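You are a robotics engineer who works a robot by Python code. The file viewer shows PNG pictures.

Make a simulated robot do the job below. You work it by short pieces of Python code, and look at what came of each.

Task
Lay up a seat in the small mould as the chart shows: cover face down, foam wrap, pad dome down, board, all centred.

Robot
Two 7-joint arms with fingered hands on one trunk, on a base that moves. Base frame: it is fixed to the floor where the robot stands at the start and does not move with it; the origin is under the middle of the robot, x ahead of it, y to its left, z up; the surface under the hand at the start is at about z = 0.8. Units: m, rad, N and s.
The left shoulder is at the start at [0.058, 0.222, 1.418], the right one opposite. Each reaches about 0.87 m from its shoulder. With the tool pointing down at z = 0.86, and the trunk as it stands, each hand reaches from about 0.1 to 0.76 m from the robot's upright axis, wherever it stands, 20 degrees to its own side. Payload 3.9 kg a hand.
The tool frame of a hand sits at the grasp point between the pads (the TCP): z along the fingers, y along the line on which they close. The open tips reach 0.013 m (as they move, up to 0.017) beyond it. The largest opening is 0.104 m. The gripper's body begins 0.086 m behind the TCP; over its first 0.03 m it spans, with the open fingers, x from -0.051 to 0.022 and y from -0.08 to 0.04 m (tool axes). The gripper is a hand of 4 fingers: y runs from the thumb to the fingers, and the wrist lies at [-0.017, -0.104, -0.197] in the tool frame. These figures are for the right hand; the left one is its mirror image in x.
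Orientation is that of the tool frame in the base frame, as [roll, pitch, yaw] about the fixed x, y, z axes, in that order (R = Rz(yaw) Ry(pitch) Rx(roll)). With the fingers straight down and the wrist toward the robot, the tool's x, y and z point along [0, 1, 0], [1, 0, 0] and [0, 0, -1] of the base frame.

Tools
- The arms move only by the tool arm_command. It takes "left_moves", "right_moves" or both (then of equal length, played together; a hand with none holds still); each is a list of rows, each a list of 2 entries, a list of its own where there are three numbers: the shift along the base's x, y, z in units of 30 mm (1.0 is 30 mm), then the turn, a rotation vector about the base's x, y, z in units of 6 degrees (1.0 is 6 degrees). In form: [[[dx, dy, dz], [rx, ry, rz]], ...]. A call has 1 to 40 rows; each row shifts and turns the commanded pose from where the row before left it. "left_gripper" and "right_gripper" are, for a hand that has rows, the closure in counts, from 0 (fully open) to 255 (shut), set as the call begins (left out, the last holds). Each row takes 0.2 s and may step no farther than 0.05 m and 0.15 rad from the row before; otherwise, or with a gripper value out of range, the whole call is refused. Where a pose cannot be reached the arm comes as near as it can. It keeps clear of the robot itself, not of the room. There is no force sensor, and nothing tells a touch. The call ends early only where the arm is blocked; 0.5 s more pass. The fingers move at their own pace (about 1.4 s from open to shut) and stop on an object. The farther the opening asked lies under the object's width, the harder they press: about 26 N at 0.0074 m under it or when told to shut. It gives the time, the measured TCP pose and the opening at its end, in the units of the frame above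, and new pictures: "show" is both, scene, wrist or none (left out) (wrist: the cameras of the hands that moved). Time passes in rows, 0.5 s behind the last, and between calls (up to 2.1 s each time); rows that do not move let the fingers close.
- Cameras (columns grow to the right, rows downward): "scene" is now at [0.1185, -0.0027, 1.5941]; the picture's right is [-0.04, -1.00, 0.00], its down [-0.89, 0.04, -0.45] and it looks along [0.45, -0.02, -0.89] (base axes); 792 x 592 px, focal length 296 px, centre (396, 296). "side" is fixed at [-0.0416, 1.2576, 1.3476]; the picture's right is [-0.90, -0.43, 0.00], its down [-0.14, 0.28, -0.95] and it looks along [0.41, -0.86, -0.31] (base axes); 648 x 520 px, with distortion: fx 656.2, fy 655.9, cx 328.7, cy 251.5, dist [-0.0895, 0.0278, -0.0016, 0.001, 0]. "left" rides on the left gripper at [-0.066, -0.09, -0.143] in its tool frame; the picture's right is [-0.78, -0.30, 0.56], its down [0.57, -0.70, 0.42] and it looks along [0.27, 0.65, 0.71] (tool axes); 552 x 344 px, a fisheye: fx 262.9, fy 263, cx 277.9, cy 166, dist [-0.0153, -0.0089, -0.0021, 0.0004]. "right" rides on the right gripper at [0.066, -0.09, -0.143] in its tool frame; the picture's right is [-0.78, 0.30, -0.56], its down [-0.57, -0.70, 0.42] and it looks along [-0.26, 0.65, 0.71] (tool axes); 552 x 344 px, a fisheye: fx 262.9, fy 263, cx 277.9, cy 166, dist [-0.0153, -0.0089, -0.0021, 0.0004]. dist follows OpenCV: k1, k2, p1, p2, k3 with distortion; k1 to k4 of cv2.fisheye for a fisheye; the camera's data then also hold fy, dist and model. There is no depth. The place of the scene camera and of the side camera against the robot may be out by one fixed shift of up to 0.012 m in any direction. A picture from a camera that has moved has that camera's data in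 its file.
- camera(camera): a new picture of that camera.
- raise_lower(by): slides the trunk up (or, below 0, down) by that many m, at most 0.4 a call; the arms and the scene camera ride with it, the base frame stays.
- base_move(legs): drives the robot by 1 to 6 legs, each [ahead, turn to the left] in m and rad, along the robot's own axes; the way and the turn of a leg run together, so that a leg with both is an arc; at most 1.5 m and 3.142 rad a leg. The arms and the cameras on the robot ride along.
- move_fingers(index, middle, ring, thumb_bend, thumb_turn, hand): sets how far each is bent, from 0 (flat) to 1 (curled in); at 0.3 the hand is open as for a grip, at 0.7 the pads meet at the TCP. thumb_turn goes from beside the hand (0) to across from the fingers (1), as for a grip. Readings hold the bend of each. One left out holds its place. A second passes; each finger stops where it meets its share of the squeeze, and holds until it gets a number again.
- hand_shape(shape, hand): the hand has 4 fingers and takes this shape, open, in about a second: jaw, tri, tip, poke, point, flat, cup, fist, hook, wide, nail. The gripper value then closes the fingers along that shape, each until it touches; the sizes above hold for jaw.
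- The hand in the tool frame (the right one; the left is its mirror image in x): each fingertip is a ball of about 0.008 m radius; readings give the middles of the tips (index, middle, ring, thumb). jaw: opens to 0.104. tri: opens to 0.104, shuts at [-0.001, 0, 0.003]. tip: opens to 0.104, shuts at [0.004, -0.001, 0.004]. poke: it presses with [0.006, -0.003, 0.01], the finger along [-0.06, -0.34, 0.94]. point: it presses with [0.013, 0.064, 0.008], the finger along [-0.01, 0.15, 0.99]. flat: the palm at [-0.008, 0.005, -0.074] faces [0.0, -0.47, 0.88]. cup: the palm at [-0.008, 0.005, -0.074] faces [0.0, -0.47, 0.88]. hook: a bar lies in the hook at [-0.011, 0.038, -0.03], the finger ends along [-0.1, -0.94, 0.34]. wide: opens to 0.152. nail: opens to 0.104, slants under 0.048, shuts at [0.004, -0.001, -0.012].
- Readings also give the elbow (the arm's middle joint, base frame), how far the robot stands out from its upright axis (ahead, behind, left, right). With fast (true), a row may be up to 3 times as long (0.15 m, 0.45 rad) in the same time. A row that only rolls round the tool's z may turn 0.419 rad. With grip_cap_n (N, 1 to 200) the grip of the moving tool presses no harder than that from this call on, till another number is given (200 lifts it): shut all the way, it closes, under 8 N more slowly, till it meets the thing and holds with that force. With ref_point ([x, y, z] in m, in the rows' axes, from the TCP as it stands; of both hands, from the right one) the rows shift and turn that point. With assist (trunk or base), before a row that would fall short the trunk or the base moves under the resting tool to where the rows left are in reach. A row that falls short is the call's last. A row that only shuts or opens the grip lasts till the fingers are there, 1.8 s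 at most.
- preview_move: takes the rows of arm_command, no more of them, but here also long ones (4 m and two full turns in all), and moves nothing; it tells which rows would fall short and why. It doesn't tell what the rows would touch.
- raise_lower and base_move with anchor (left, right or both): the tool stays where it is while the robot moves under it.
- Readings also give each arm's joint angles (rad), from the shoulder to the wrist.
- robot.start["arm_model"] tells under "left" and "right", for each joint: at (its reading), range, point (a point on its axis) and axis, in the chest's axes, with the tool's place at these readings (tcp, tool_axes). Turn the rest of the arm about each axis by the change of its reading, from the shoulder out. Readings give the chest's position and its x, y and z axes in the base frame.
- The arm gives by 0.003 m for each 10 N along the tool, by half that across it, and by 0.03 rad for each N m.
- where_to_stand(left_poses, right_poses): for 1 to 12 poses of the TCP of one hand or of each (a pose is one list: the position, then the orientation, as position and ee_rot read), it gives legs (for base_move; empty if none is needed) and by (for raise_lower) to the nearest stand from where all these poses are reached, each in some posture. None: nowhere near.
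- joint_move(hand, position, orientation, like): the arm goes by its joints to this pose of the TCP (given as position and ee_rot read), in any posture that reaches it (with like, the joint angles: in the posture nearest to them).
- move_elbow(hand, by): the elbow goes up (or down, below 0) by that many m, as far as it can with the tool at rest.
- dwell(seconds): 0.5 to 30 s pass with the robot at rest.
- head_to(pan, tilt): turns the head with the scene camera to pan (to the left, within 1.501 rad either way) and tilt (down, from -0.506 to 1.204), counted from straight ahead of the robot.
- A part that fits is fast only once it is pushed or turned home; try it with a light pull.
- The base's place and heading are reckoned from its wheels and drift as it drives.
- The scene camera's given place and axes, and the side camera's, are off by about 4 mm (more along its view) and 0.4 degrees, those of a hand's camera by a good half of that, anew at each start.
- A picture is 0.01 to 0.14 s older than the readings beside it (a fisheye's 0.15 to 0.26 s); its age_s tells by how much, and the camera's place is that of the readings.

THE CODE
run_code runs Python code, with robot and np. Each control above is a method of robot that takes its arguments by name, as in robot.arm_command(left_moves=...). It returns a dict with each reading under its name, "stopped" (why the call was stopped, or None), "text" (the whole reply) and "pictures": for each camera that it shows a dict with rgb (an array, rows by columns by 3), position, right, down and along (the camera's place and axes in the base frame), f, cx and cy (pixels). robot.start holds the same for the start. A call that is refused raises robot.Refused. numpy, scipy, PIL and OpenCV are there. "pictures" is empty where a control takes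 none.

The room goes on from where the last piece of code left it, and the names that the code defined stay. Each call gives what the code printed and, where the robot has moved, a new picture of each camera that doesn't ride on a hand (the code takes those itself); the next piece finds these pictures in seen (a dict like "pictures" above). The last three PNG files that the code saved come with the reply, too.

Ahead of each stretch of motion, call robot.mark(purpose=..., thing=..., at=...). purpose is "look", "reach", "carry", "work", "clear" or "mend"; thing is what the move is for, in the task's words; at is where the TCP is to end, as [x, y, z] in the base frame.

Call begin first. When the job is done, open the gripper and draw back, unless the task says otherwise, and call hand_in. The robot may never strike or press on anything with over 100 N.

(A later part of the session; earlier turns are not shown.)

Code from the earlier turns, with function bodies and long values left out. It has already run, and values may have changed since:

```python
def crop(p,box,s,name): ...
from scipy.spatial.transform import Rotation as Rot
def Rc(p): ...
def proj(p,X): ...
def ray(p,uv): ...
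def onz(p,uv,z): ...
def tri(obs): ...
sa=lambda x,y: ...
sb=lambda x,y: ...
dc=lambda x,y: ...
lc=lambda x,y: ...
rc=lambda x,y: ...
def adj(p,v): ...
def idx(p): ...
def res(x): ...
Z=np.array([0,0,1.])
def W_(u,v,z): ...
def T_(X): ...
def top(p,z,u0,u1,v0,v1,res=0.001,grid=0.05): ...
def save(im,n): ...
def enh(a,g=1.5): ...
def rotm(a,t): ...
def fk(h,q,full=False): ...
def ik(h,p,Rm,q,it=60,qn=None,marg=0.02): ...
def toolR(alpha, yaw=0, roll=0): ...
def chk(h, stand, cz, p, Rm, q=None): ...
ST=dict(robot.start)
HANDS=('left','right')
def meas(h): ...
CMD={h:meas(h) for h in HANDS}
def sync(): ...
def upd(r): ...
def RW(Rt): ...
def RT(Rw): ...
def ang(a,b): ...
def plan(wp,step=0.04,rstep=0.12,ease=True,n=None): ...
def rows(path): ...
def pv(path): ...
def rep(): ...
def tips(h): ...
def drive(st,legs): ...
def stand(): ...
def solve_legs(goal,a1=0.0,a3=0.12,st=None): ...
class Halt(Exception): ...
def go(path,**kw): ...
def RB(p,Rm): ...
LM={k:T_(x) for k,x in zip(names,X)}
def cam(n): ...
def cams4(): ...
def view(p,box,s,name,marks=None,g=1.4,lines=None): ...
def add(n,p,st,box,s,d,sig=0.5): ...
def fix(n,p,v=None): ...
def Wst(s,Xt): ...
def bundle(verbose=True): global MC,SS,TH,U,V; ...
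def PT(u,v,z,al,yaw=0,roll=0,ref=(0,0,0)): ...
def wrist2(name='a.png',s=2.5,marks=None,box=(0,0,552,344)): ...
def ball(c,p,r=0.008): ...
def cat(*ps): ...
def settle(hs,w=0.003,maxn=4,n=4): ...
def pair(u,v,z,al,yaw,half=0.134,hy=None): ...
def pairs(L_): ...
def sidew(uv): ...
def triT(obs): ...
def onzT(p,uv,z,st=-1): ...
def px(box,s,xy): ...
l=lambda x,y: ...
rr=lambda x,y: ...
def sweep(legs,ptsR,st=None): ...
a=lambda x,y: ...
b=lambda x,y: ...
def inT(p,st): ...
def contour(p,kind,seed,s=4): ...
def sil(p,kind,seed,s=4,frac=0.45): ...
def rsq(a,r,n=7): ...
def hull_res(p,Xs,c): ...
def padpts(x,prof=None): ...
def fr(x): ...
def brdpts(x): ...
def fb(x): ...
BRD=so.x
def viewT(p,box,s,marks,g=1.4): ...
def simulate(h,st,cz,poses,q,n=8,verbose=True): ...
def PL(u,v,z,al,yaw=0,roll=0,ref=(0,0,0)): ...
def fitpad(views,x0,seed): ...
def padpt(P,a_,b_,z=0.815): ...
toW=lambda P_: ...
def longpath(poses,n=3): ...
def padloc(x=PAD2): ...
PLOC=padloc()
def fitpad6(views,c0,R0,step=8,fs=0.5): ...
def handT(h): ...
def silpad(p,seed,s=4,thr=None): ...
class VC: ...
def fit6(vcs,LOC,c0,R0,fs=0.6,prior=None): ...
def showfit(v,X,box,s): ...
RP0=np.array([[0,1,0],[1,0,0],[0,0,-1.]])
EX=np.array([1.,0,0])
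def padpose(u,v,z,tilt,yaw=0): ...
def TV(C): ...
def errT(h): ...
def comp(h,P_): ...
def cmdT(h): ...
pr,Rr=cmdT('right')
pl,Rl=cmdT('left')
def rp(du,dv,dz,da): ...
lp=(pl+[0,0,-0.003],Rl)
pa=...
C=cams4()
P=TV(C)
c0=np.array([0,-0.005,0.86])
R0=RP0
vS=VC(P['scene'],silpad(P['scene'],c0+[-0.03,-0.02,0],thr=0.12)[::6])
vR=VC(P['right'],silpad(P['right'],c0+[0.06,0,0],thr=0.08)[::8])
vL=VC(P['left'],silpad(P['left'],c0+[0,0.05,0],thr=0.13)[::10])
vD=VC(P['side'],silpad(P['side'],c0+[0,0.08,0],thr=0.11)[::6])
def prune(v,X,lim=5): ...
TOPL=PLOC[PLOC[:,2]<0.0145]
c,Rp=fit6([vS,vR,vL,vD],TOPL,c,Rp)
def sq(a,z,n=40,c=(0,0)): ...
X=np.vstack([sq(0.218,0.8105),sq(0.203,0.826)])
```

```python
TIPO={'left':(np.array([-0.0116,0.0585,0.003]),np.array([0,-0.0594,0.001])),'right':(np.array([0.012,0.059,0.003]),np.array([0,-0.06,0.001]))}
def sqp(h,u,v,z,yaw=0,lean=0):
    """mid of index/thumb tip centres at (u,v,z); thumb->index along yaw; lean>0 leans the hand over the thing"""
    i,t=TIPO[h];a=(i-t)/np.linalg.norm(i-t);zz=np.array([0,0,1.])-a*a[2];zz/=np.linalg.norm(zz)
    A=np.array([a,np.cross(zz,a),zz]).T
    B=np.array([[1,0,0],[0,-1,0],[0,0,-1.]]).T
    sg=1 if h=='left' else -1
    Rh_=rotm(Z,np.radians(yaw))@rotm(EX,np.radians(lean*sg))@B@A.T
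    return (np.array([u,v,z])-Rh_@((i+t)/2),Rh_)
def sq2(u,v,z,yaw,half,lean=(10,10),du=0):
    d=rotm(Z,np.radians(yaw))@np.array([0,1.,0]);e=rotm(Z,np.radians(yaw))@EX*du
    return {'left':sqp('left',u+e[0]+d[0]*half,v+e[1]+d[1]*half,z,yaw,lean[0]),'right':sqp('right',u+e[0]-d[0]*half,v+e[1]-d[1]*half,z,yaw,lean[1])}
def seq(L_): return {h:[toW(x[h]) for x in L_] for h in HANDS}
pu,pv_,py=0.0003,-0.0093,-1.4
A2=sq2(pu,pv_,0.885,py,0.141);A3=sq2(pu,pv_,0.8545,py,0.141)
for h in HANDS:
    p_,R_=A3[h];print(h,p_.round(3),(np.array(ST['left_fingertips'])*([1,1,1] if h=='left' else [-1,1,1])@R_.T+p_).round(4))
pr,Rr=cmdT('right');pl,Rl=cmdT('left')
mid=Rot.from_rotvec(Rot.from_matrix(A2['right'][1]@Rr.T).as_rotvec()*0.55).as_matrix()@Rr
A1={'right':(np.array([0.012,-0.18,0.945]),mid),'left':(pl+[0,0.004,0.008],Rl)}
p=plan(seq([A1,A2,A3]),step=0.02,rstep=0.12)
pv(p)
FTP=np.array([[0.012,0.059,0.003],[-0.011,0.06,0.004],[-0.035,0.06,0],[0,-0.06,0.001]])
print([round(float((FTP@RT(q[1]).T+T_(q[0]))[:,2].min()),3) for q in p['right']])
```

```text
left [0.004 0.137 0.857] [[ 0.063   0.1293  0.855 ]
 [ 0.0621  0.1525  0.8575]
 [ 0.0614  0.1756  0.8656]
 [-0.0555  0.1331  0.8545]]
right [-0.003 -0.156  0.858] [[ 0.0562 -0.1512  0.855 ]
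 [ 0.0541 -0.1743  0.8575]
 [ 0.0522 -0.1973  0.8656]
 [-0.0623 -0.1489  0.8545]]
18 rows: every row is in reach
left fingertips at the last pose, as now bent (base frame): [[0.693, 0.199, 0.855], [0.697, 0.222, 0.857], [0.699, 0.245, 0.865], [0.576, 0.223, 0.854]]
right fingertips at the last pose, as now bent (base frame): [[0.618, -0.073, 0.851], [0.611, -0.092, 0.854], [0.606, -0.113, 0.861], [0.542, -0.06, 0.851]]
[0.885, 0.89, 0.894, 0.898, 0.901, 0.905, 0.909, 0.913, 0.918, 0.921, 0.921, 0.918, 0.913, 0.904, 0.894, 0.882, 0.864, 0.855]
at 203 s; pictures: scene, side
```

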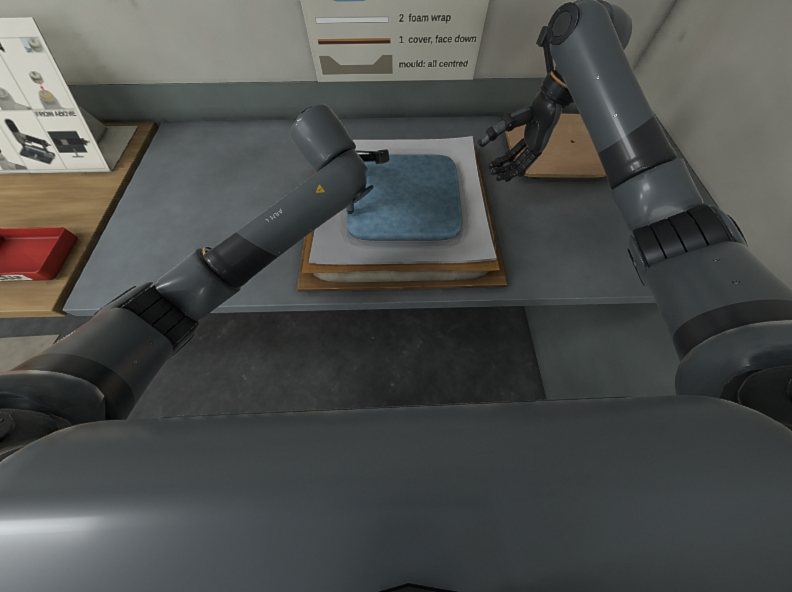

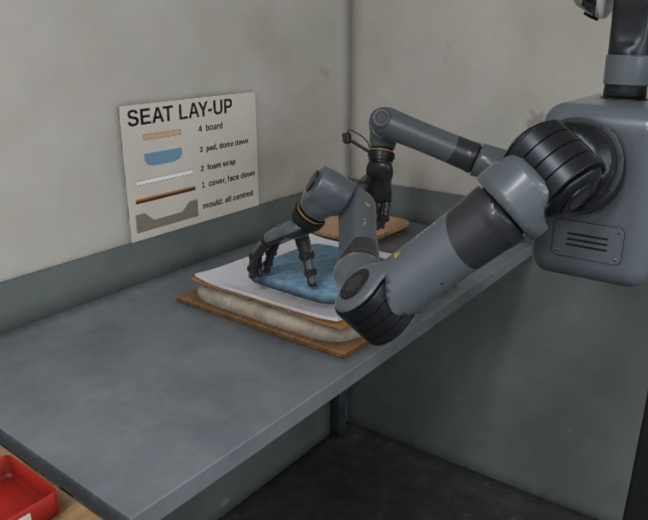

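```python
robot.mark(purpose='reach',thing='pad (centre it)',at=[float(x) for x in p['right'][-1][0]])
r=go(p,right_gripper=0)
print(tips('left').round(4),tips('right').round(4),ST['left_bend'],ST['right_bend'],ST['stands out'])
C=cams4();P=TV(C)
save(view(C['scene'],(270,80,570,310),4,None),'a.png')
save(np.vstack([view(C[h],(0,0,552,344),2,None) for h in HANDS]),'b.png')
save(view(C['side'],(150,150,450,370),4,None),'c.png')
```

```text
left T [0.0025 0.1377 0.8557] err mm [-1.2  0.7 -1.8] rot [ 0.002  0.005 -0.   ] w 0.0935 q [ 0.68  0.53 -0.85  1.68  0.2  -1.46  0.97] elb [-0.36  0.35  0.99]
right T [-0.0032 -0.1563  0.8557] err mm [ 0.2 -0.4 -1.8] rot [-0.007  0.002  0.004] w 0.1025 q [ 0.72  0.84 -0.98  1.82  0.37 -1.39  1.16] elb [-0.35 -0.37  1.04]
t 206.8 chest [-0.0079, 0.2088, 1.1749] base [-0.0049, 0.2094, -0.157]
[[ 0.0618  0.13    0.8529]
 [ 0.0609  0.1532  0.8555]
 [ 0.0602  0.1763  0.8636]
 [-0.0567  0.1338  0.853 ]] [[ 0.053  -0.1513  0.8515]
 [ 0.0556 -0.1743  0.8554]
 [ 0.0517 -0.198   0.863 ]
 [-0.063  -0.1501  0.8526]] [0.31, 0.3, 0.3, 0.36, 0.98] [0.33, 0.3, 0.3, 0.3, 0.98] [0.71, 0.239, 0.402, 0.472]
at 207 s; pictures: scene, side, a.png, b.png, c.png
```

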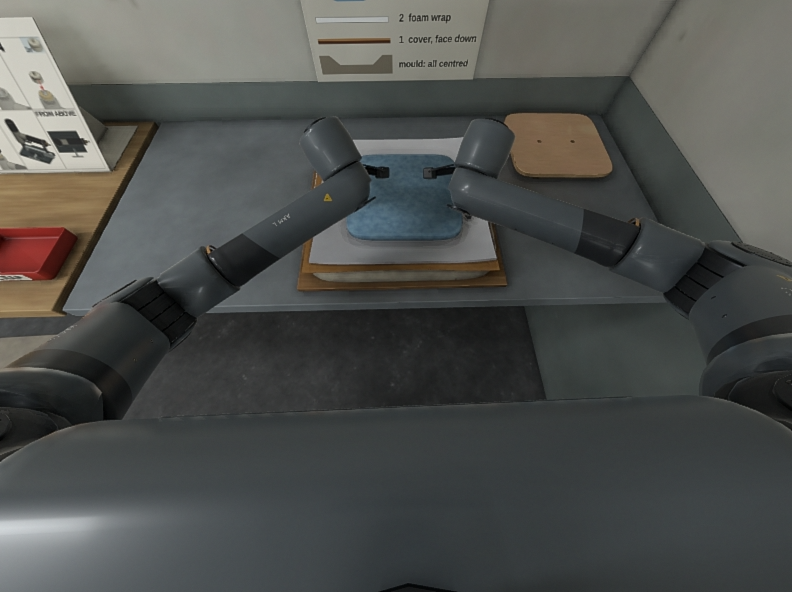

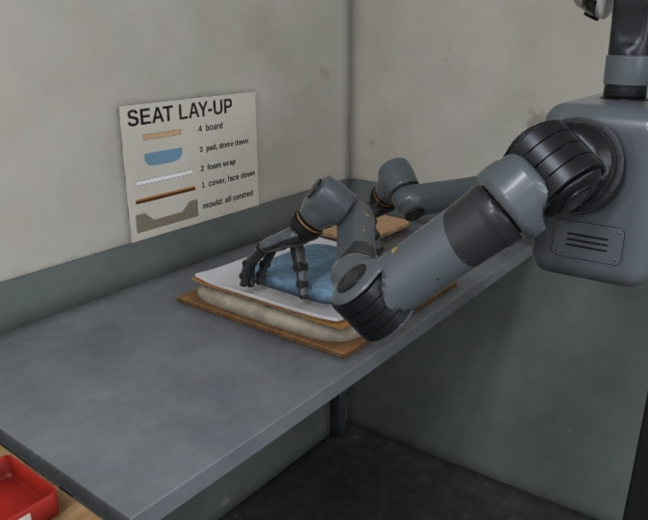

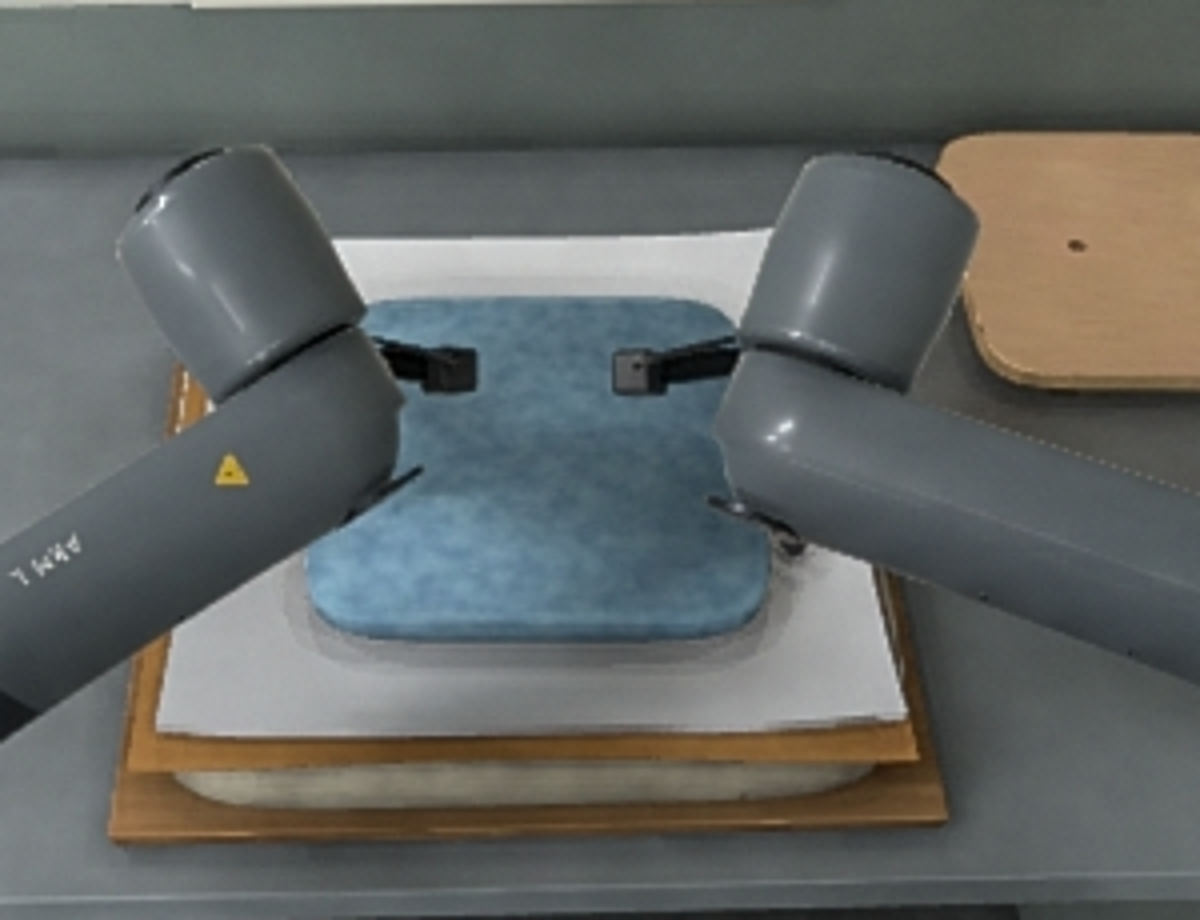

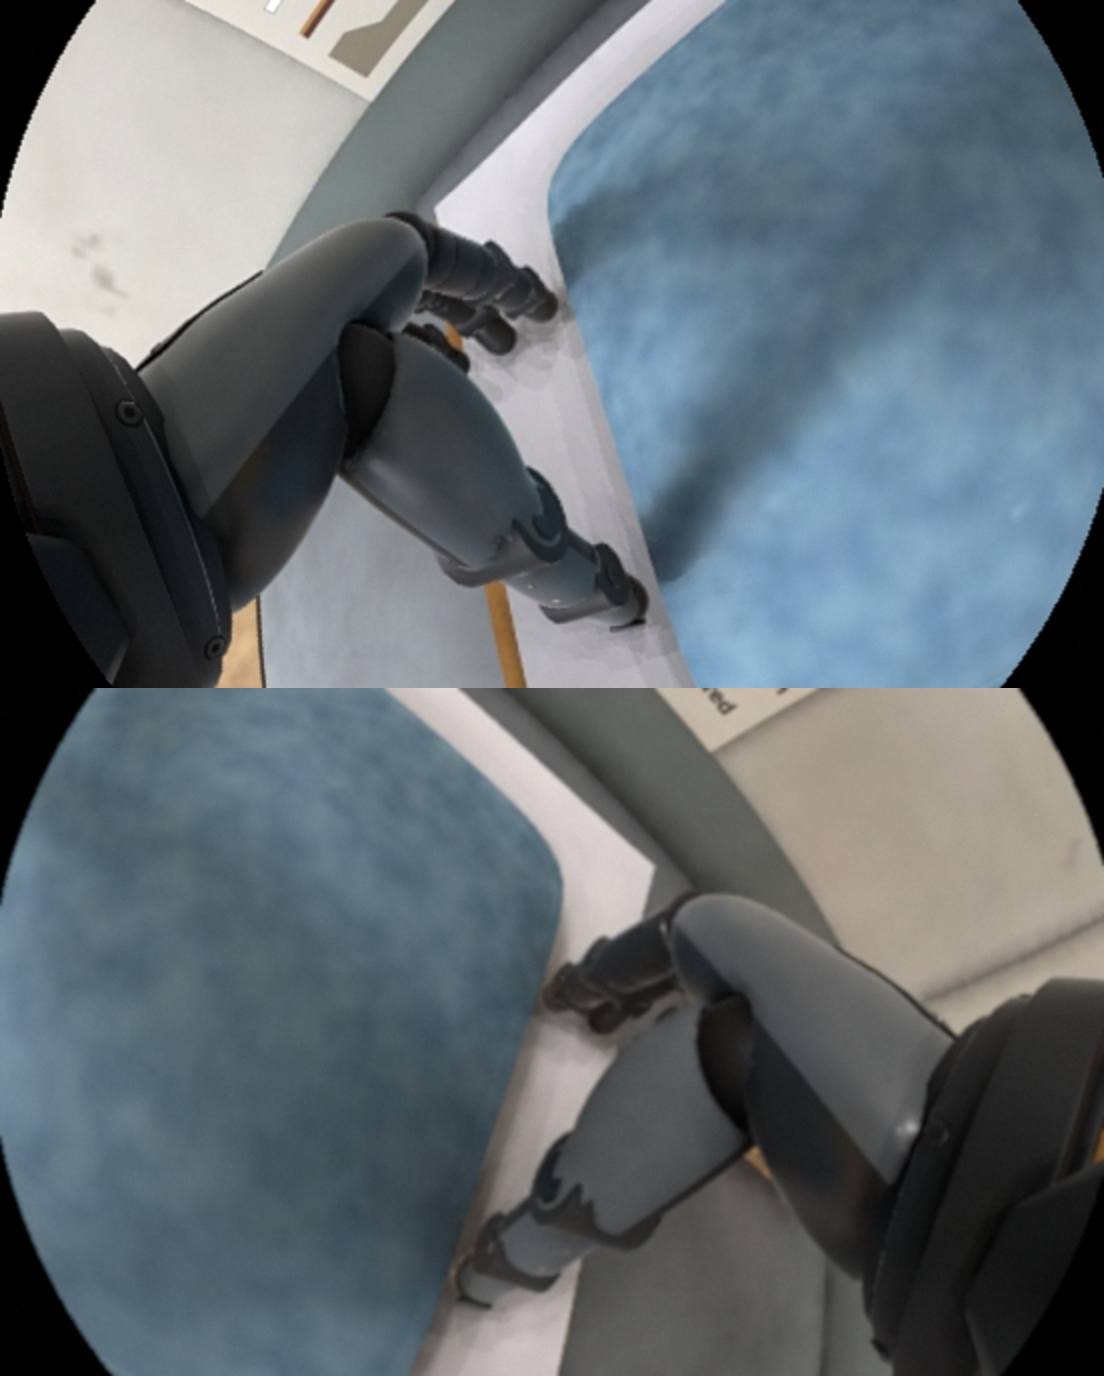

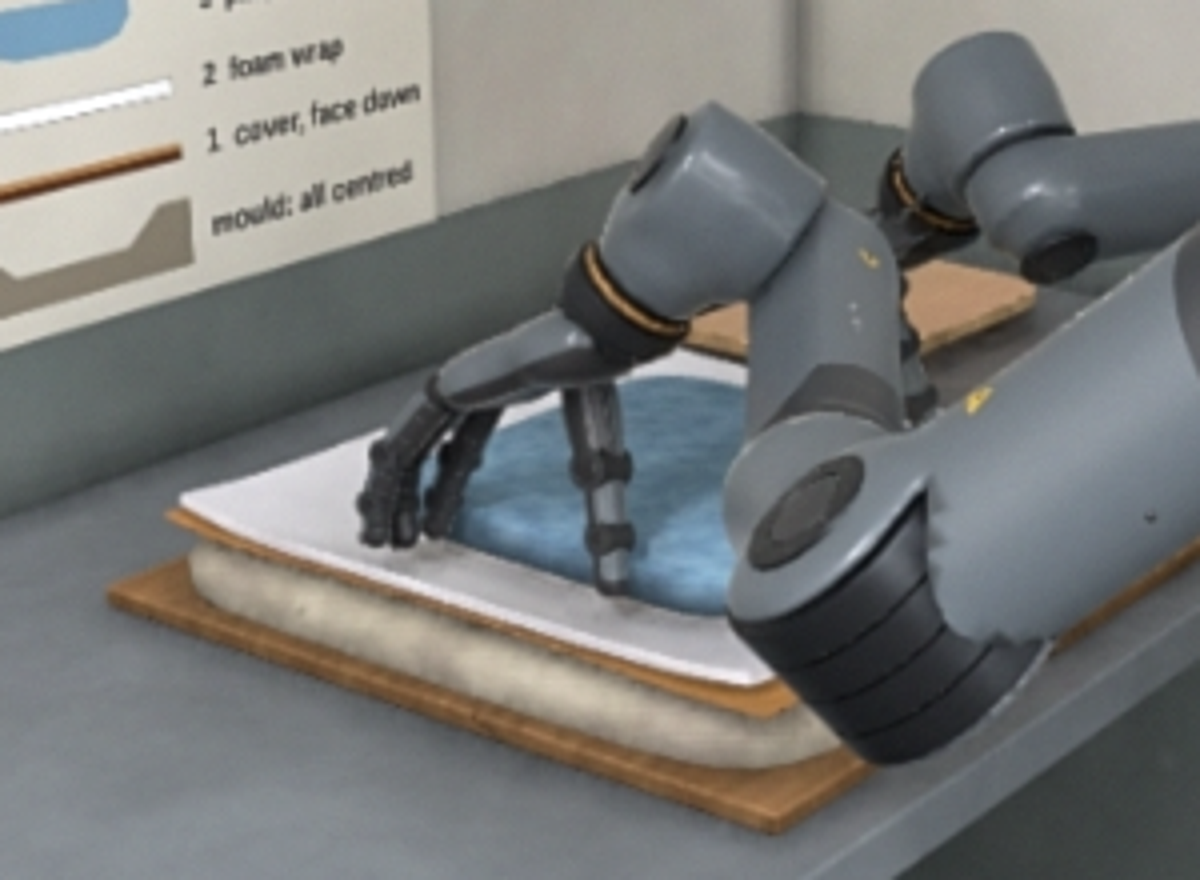

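```python
Ls=[sq2(pu,pv_+0.0005,0.855,py,hf) for hf in (0.137,0.133,0.1305,0.1295)]+[sq2(pu,pv_+0.0005,z,py,0.1295) for z in (0.858,0.864,0.870,0.874)]
pa=seq(Ls)
robot.mark(purpose='carry',thing='pad (centre it)',at=[float(x) for x in pa['right'][-1][0]])
r=go(pa)
print(tips('left').round(4),tips('right').round(4),ST['left_bend'],ST['right_bend'])
C=cams4();P=TV(C)
save(view(C['scene'],(270,80,570,310),4,None),'a.png')
save(np.vstack([view(C[h],(0,0,552,344),2,None) for h in HANDS]),'b.png')
save(view(C['side'],(150,150,450,370),4,None),'c.png')
```

```text
left T [0.0032 0.1274 0.8758] err mm [-0.3  1.4 -1.2] rot [0.005 0.005 0.009] w 0.0928 q [ 0.72  0.52 -0.85  1.69  0.22 -1.52  0.98] elb [-0.35  0.34  1.  ]
right T [-0.0016 -0.1457  0.8743] err mm [ 1.6 -1.9 -2.7] rot [-0.001 -0.002 -0.003] w 0.1004 q [ 0.76  0.84 -0.99  1.83  0.39 -1.43  1.17] elb [-0.35 -0.37  1.05]
t 209.7 chest [-0.006, 0.2075, 1.1763] base [-0.0049, 0.2094, -0.157]
[[ 0.0598  0.1194  0.8731]
 [ 0.0614  0.1434  0.8756]
 [ 0.0605  0.1664  0.8838]
 [-0.056   0.123   0.8731]] [[ 0.0572 -0.1421  0.8715]
 [ 0.0562 -0.164   0.8744]
 [ 0.0529 -0.1879  0.8816]
 [-0.0622 -0.1392  0.8717]] [0.33, 0.3, 0.3, 0.36, 0.98] [0.3, 0.3, 0.3, 0.32, 0.98]
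at 210 s; pictures: scene, side, a.png, b.png, c.png
```

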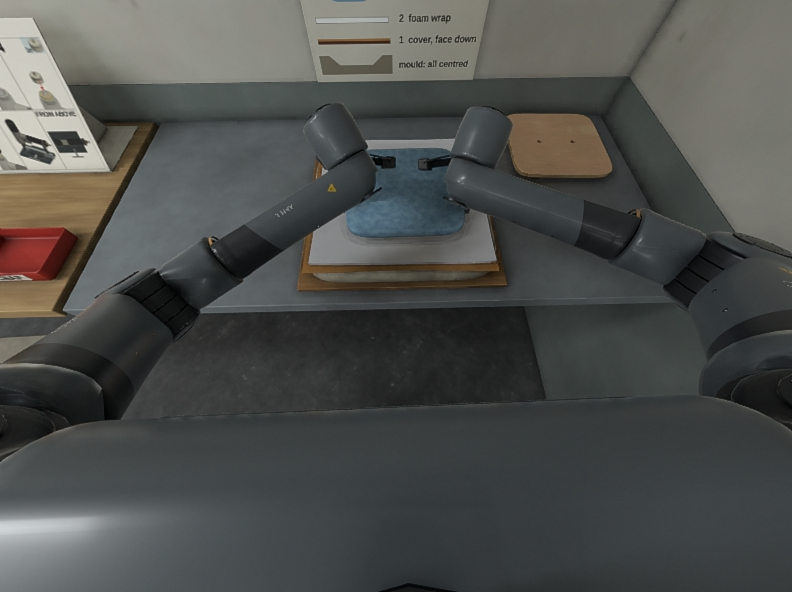

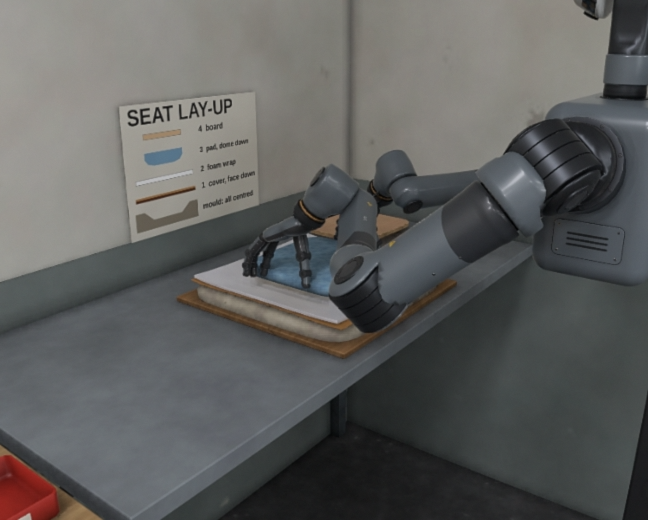

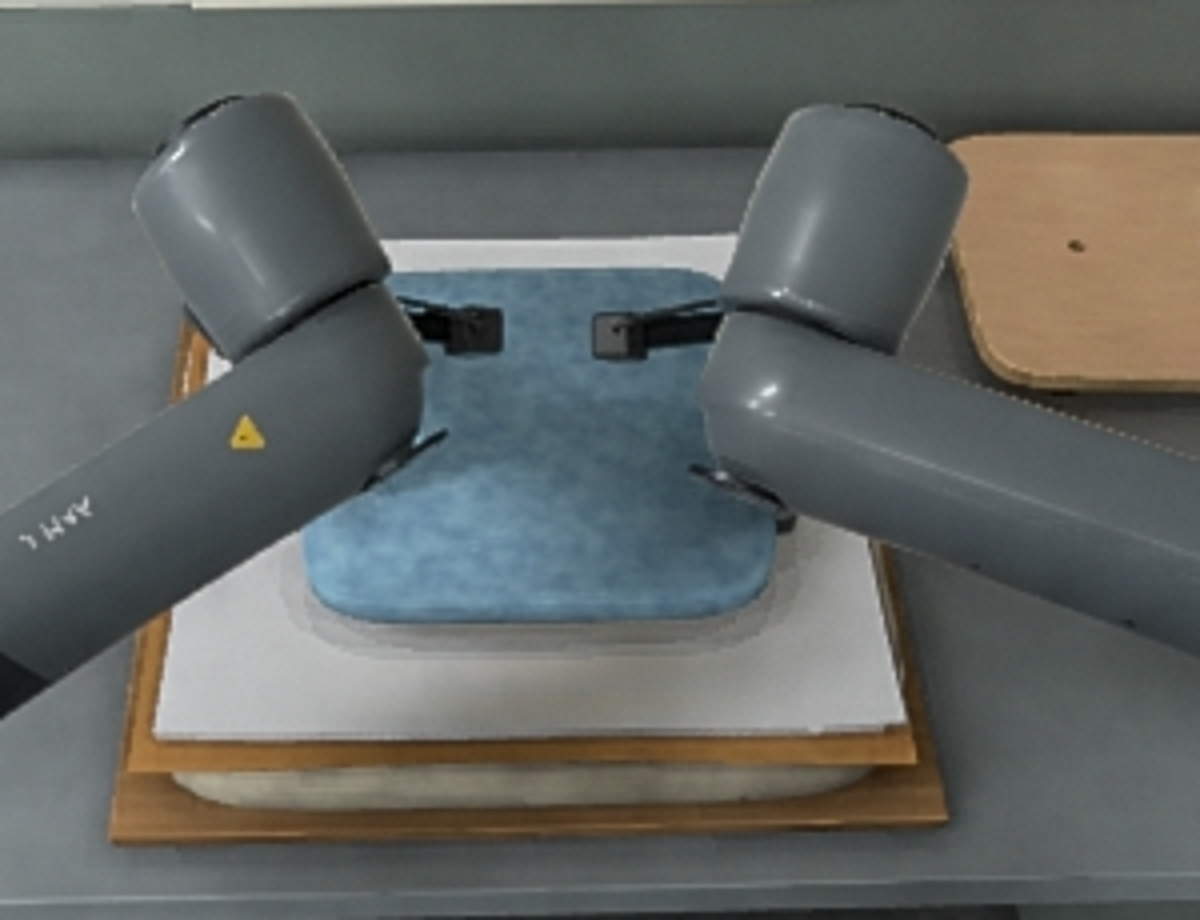

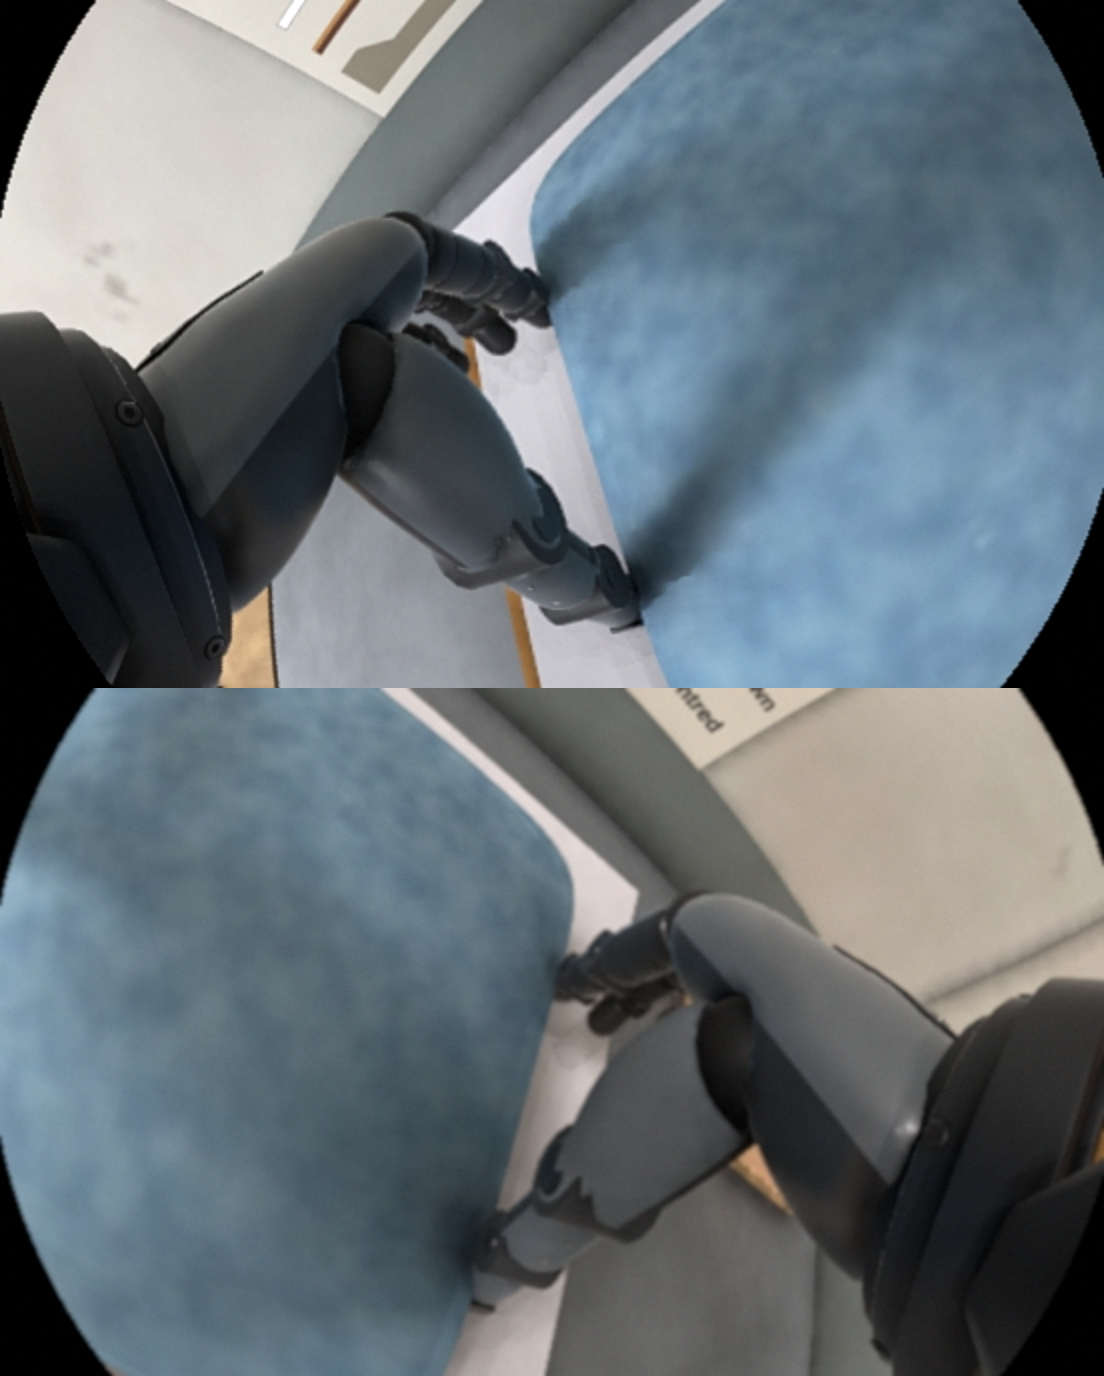

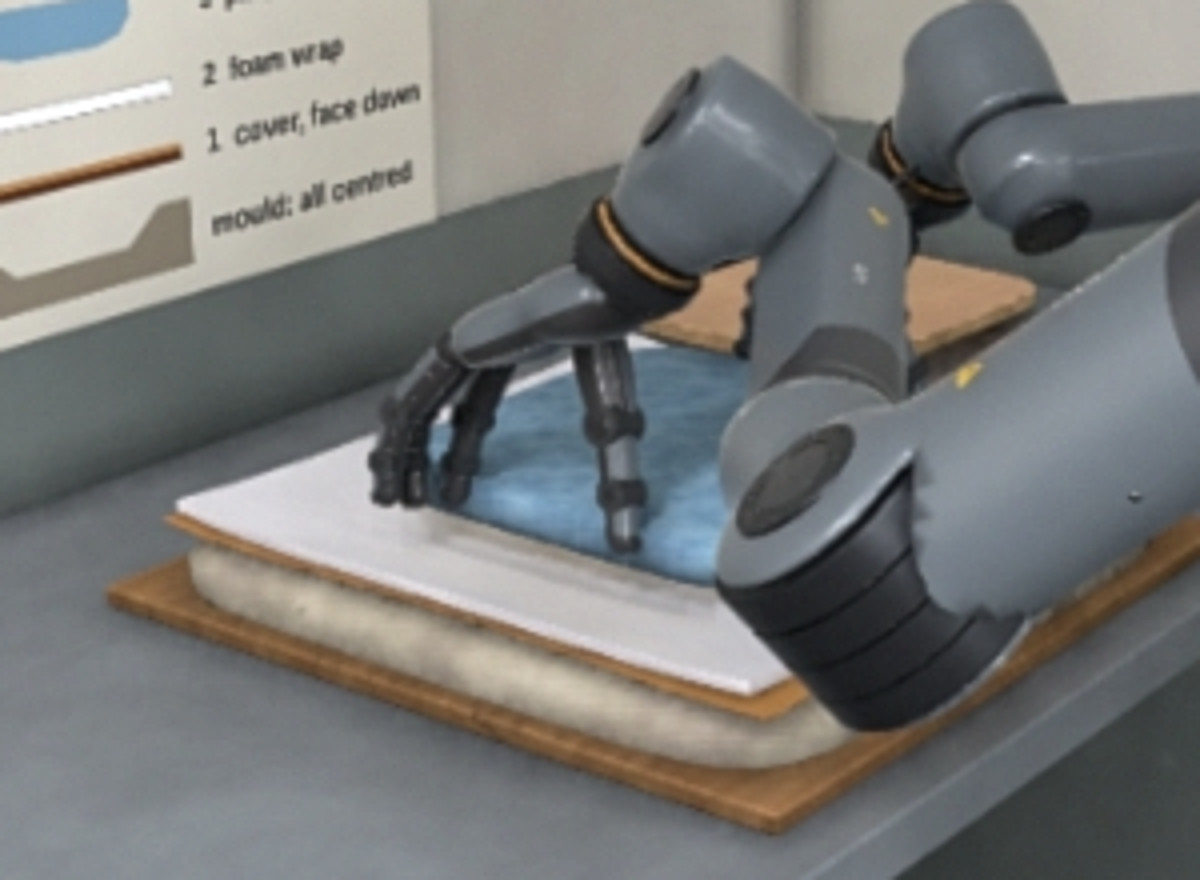

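```python
Ls=[sq2(0.0004,v_,z_,y_,0.1295) for v_,z_,y_ in [(-0.0055,0.875,-0.9),(-0.001,0.874,-0.2),(0.0006,0.871,0.1),(0.0006,0.865,0.1),(0.0006,0.859,0.1),(0.0006,0.8555,0.1),(0.0006,0.855,0.1)]]
Ls+=[sq2(0.0004,0.0006,z_,0.1,hf) for z_,hf in [(0.855,0.132),(0.8555,0.136),(0.858,0.140),(0.865,0.142)]]
pa=seq(Ls)
robot.mark(purpose='carry',thing='pad (centre it)',at=[float(x) for x in pa['right'][6][0]])
r=go(pa)
C=cams4();P=TV(C)
def fitlaid(P,c0,R0,names=('scene','left','right','side')):
    cfg={'scene':([-0.08,0,0],0.11,6),'right':([0.0,-0.06,0],0.08,10),'left':([0,0.06,0],0.13,10),'side':([0.02,0.08,0],0.11,6)}
    V_={n:VC(P[n],silpad(P[n],c0+cfg[n][0],thr=cfg[n][1])[::cfg[n][2]]) for n in names}
    X=TOPL@R0.T+c0
    for n,v in V_.items(): prune(v,X,{'scene':3,'side':5}.get(n,9))
    c,Rp=fit6(list(V_.values()),TOPL,c0,R0)
    print(c.round(4),Rot.from_matrix(Rp@RP0.T).as_euler('xyz',degrees=True).round(2));return c,Rp,V_
c,Rp,V_=fitlaid(P,np.array([0,0,0.86]),RP0)
X=TOPL@Rp.T+c
save(showfit(V_['scene'],X,(290,120,520,300),5),'a.png');save(np.vstack([showfit(V_[h],X,(0,0,552,344),2) for h in HANDS]),'b.png')
```

```text
left T [-0.0018  0.1469  0.8669] err mm [-1.8 -1.  -1.1] rot [ 0.003  0.003 -0.002] w 0.0966 q [ 0.67  0.55 -0.83  1.72  0.21 -1.5   0.98] elb [-0.36  0.36  0.99]
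right T [ 0.0014 -0.1466  0.8663] err mm [ 0.9  0.4 -1.7] rot [-0.002  0.001 -0.002] w 0.0975 q [ 0.75  0.83 -0.99  1.82  0.39 -1.4   1.14] elb [-0.35 -0.37  1.05]
t 213.1 chest [-0.0062, 0.2076, 1.1763] base [-0.0049, 0.2094, -0.157]
  inl 0.88 rms 0.71 max out 0.6
  inl 0.89 rms 0.56 max out 0.9
  inl 0.9 rms 0.57 max out 1.0
  inl 0.16 rms 1.31 max out 3.2
[-0.001   0.0004  0.8621] [-0.36  0.54  2.34]
at 214 s; pictures: scene, side, a.png, b.png
```

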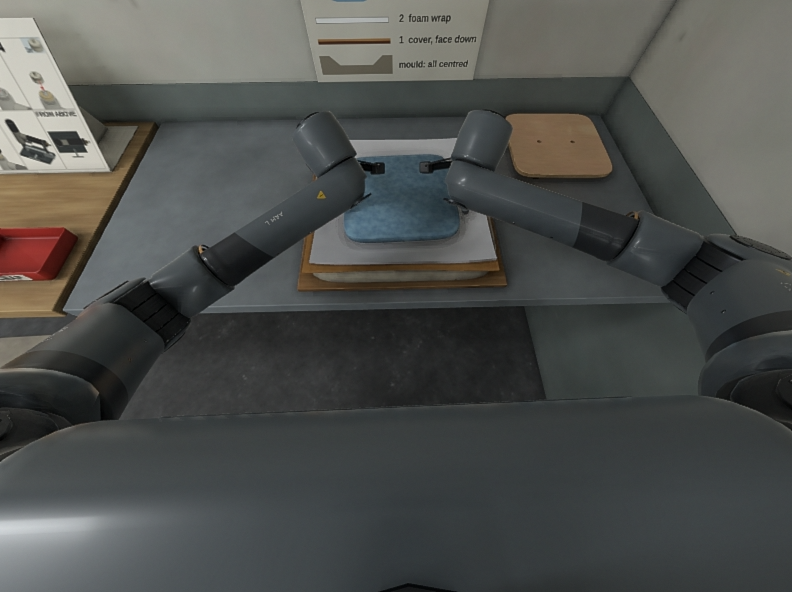

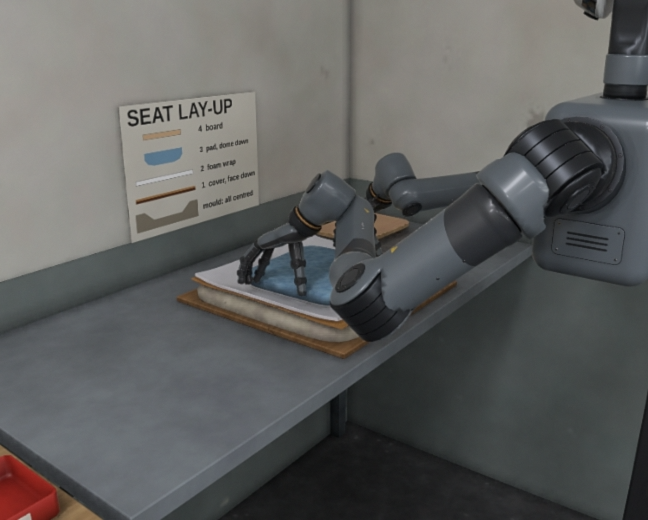

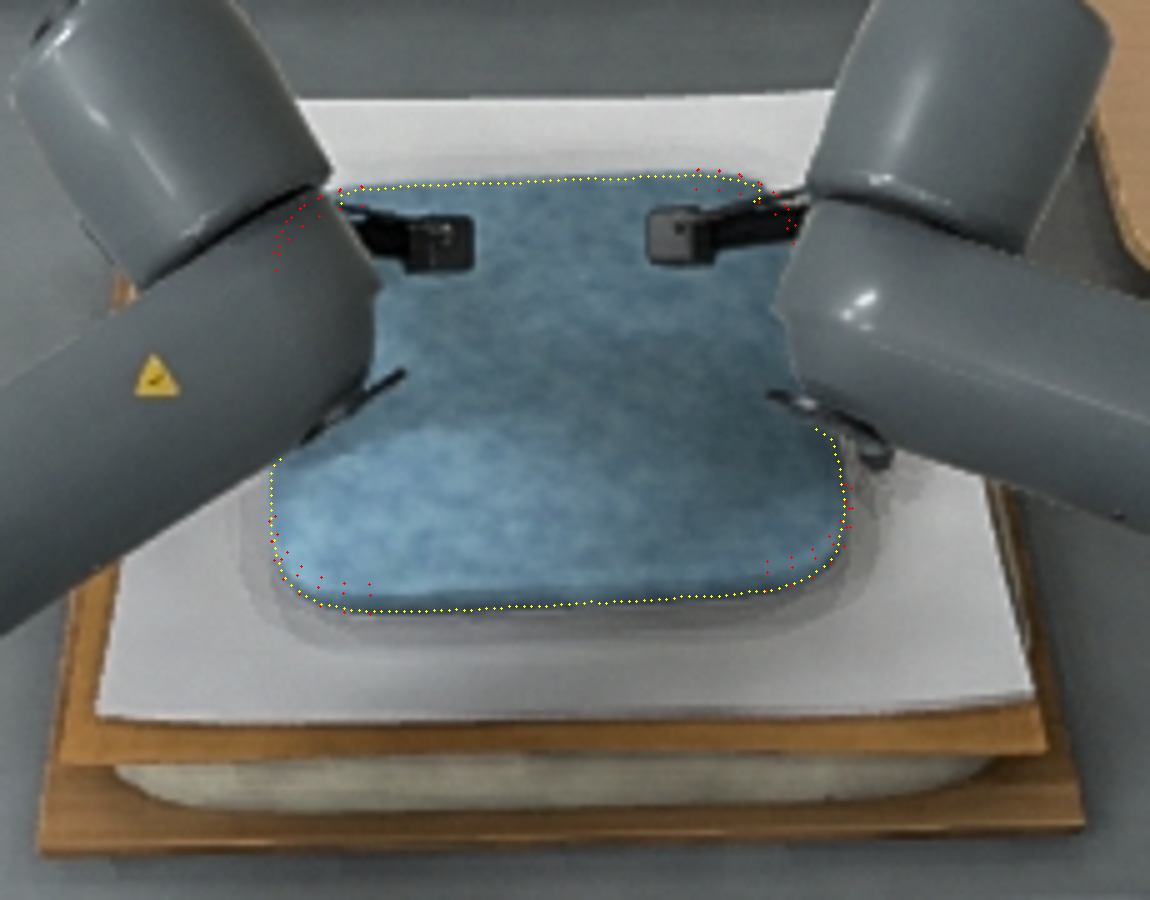

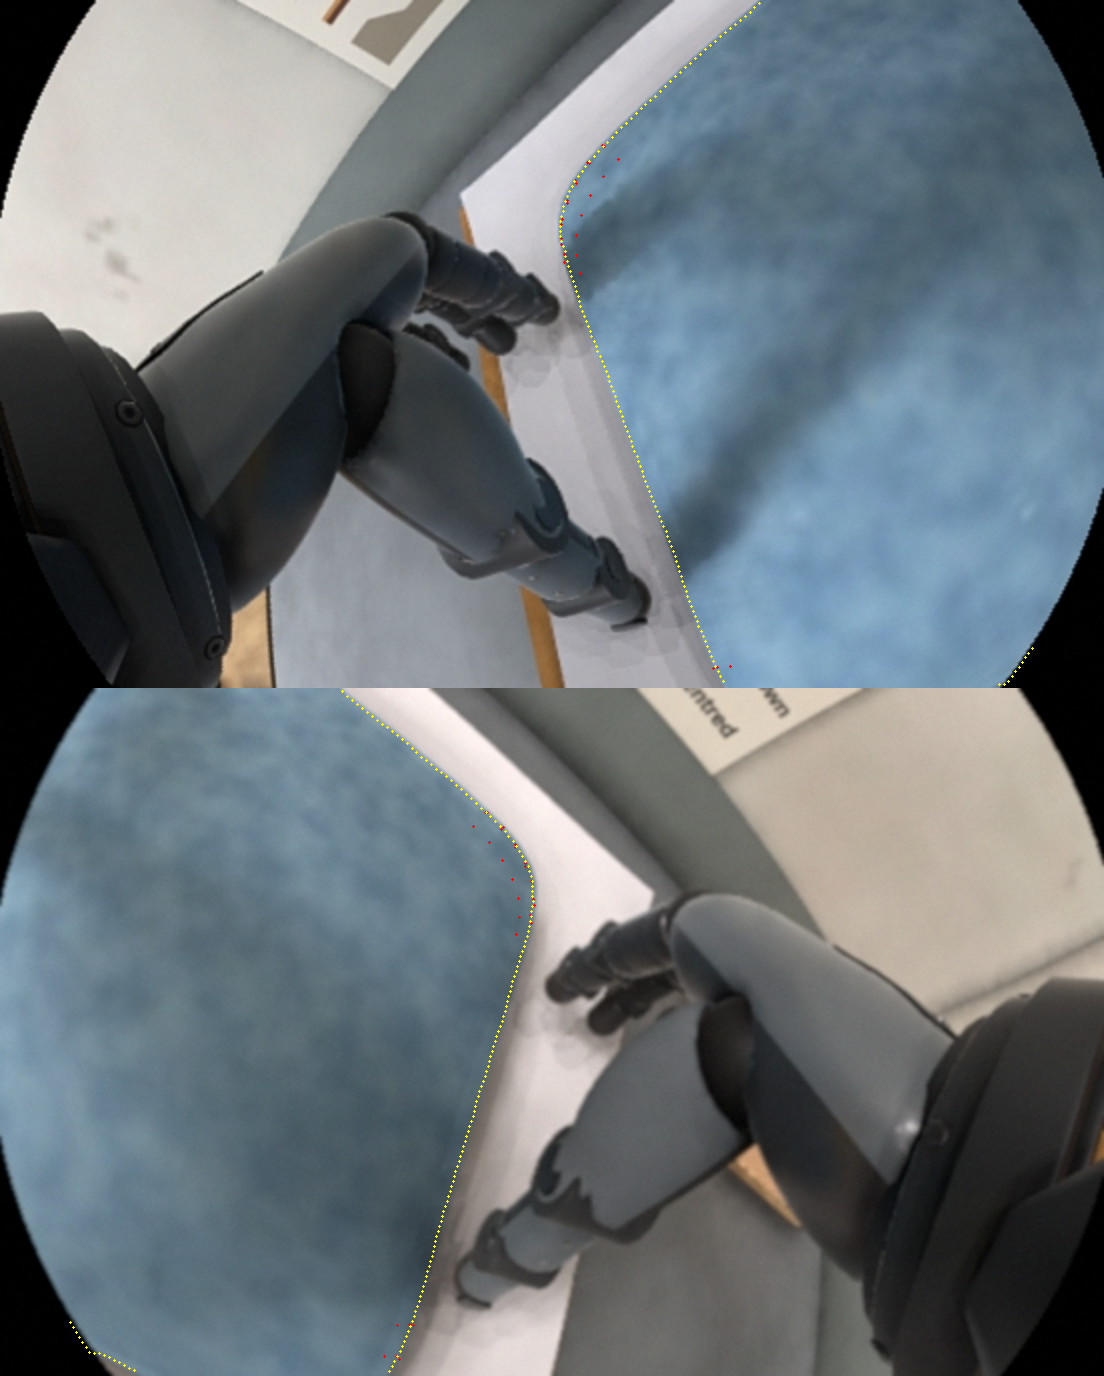

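```python
PADc,PADR=c.copy(),Rp.copy()
print(robot.start.get('stands out'))
save(view(C['side'],(400,60,648,520),2.5,None,g=2.2),'a.png')
pD=P['side']
for uv in [(640,330),(632,420),(624,510),(537,262),(545,120)]:
    d=ray(pD,uv)
    print(uv,[ (pD['position']+d*(vv-pD['position'][1])/d[1]).round(3) for vv in (0.02,0.08,0.17)])
```

```text
[0.582, 0.235, 0.448, 0.504]
(640, 330) [array([-0.651,  0.02 ,  0.9  ]), array([-0.66 ,  0.08 ,  0.926]), array([-0.674,  0.17 ,  0.965])]
(632, 420) [array([-0.664,  0.02 ,  0.739]), array([-0.672,  0.08 ,  0.774]), array([-0.684,  0.17 ,  0.827])]
(624, 510) [array([-0.679,  0.02 ,  0.56 ]), array([-0.687,  0.08 ,  0.606]), array([-0.698,  0.17 ,  0.674])]
(537, 262) [array([-0.473,  0.02 ,  0.977]), array([-0.493,  0.08 ,  0.999]), array([-0.522,  0.17 ,  1.031])]
(545, 120) [array([-0.463,  0.02 ,  1.213]), array([-0.483,  0.08 ,  1.221]), array([-0.513,  0.17 ,  1.232])]
at 214 s; pictures: a.png
```

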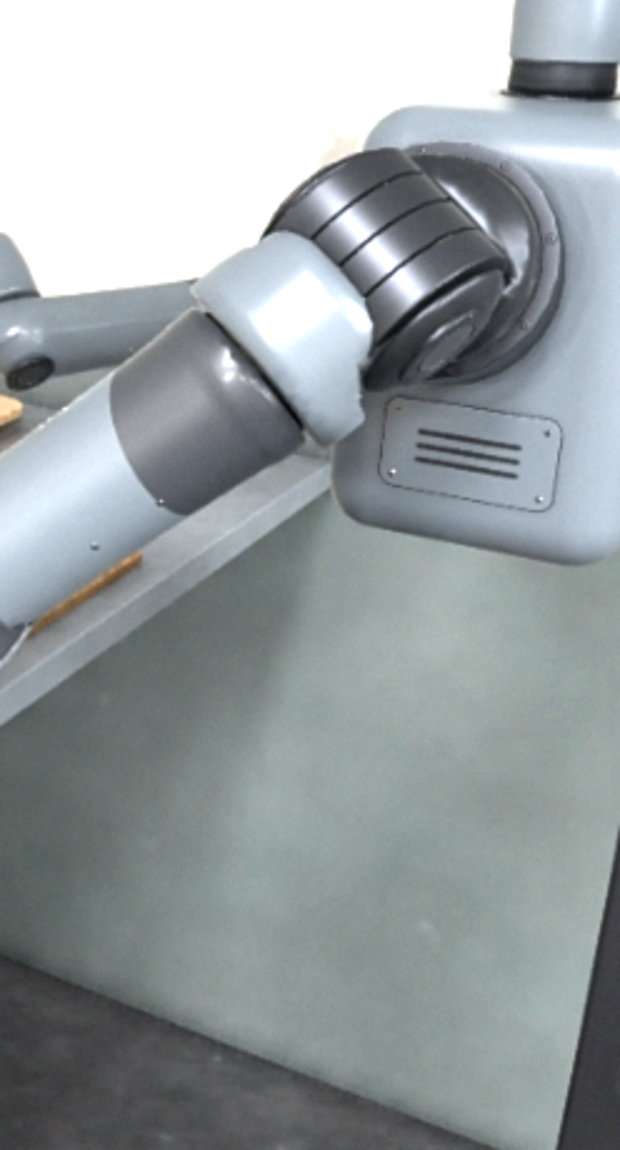

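```python
S0=stand();leg=[0.232,float(np.radians(-21))];S1=drive(S0,[leg]);print(S0,S1)
def xf(P_,Sa,Sb):
    """table pose with the robot at Sa -> the same arm pose with the robot at Sb"""
    Ra=rotm(Z,np.radians(Sa[2]));Rb=rotm(Z,np.radians(Sb[2]));M=Rb@Ra.T
    return (M@(P_[0]-np.r_[Sa[:2],0])+np.r_[Sb[:2],0],M@P_[1])
bu,bv,by=BRD[0],BRD[1],np.degrees(BRD[2]);print(BRD)
LEANB=(-3,8)
G=sq2(bu,bv,0.8195,by,0.141,LEANB,du=-0.012)
PRE=sq2(0.165,-0.37,0.925,by,0.143,LEANB)
PRE0={h:xf(PRE[h],S1,S0) for h in HANDS};G0={h:xf(G[h],S1,S0) for h in HANDS}
for h in HANDS:
    q=np.array(ST[h+'_joint angles']);Rb=rotm(Z,np.radians(S1[2]))
    for nm,P_ in (('pre',PRE[h]),('grasp',G[h])):
        pc_=Rb.T@(P_[0]-np.array([S1[0],S1[1],1.176]));q,e,PP=ik(h,pc_,Rb.T@P_[1],q,it=80,qn=q.copy())
        print(h,nm,P_[0].round(3),q.round(2),round(e,4),'elbow',(Rb@PP[3]+[S1[0],S1[1],1.176]).round(2),'sw',np.linalg.norm(PP[5]-PP[1]).round(3))
up={h:(cmdT(h)[0]+[0.003,-0.002,0.03],cmdT(h)[1]) for h in HANDS}
p=plan(seq([up,PRE0]),step=0.03,rstep=0.1)
pv(p)
pv(plan(seq([up,PRE0,G0]),step=0.045,rstep=0.14))
print(PRE0['left'][0],PRE0['right'][0])
```

```text
[-0.6265  0.0199  0.8584] [ -0.3991  -0.0188 -20.1416]
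[ 0.2117 -0.4308 -0.0312  0.1254  0.0422  0.8236  0.0107]
left pre [ 0.169 -0.221  0.927] [ 0.83  0.33 -0.88  1.7   0.21 -1.78  1.46] 0.0 elbow [-0.02  0.12  1.  ] sw 0.476
left grasp [ 0.204 -0.284  0.821] [ 0.93  0.16 -1.06  1.19  0.22 -1.44  1.57] 0.0 elbow [-0.03  0.06  1.01] sw 0.566
right pre [ 0.16  -0.519  0.928] [ 0.83  1.05 -0.84  1.63  0.85 -1.02  0.52] 0.0 elbow [-0.3  -0.52  1.1 ] sw 0.511
right grasp [ 0.195 -0.577  0.822] [ 0.86  0.82 -0.92  1.14  0.89 -0.76  0.29] 0.0 elbow [-0.25 -0.48  1.07] sw 0.59
7 rows: every row is in reach
left fingertips at the last pose, as now bent (base frame): [[0.65, 0.124, 0.924], [0.647, 0.146, 0.922], [0.641, 0.17, 0.925], [0.534, 0.105, 0.925]]
right fingertips at the last pose, as now bent (base frame): [[0.699, -0.158, 0.924], [0.701, -0.181, 0.925], [0.702, -0.204, 0.931], [0.581, -0.177, 0.923]]
9 rows: every row is in reach
left fingertips at the last pose, as now bent (base frame): [[0.696, 0.069, 0.819], [0.693, 0.092, 0.817], [0.687, 0.115, 0.819], [0.58, 0.051, 0.819]]
right fingertips at the last pose, as now bent (base frame): [[0.744, -0.208, 0.818], [0.746, -0.231, 0.82], [0.747, -0.255, 0.826], [0.626, -0.228, 0.817]]
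[-0.0232  0.0347  0.9267] [ 0.0747 -0.2463  0.9278]
at 216 s; pictures: scene, side
```

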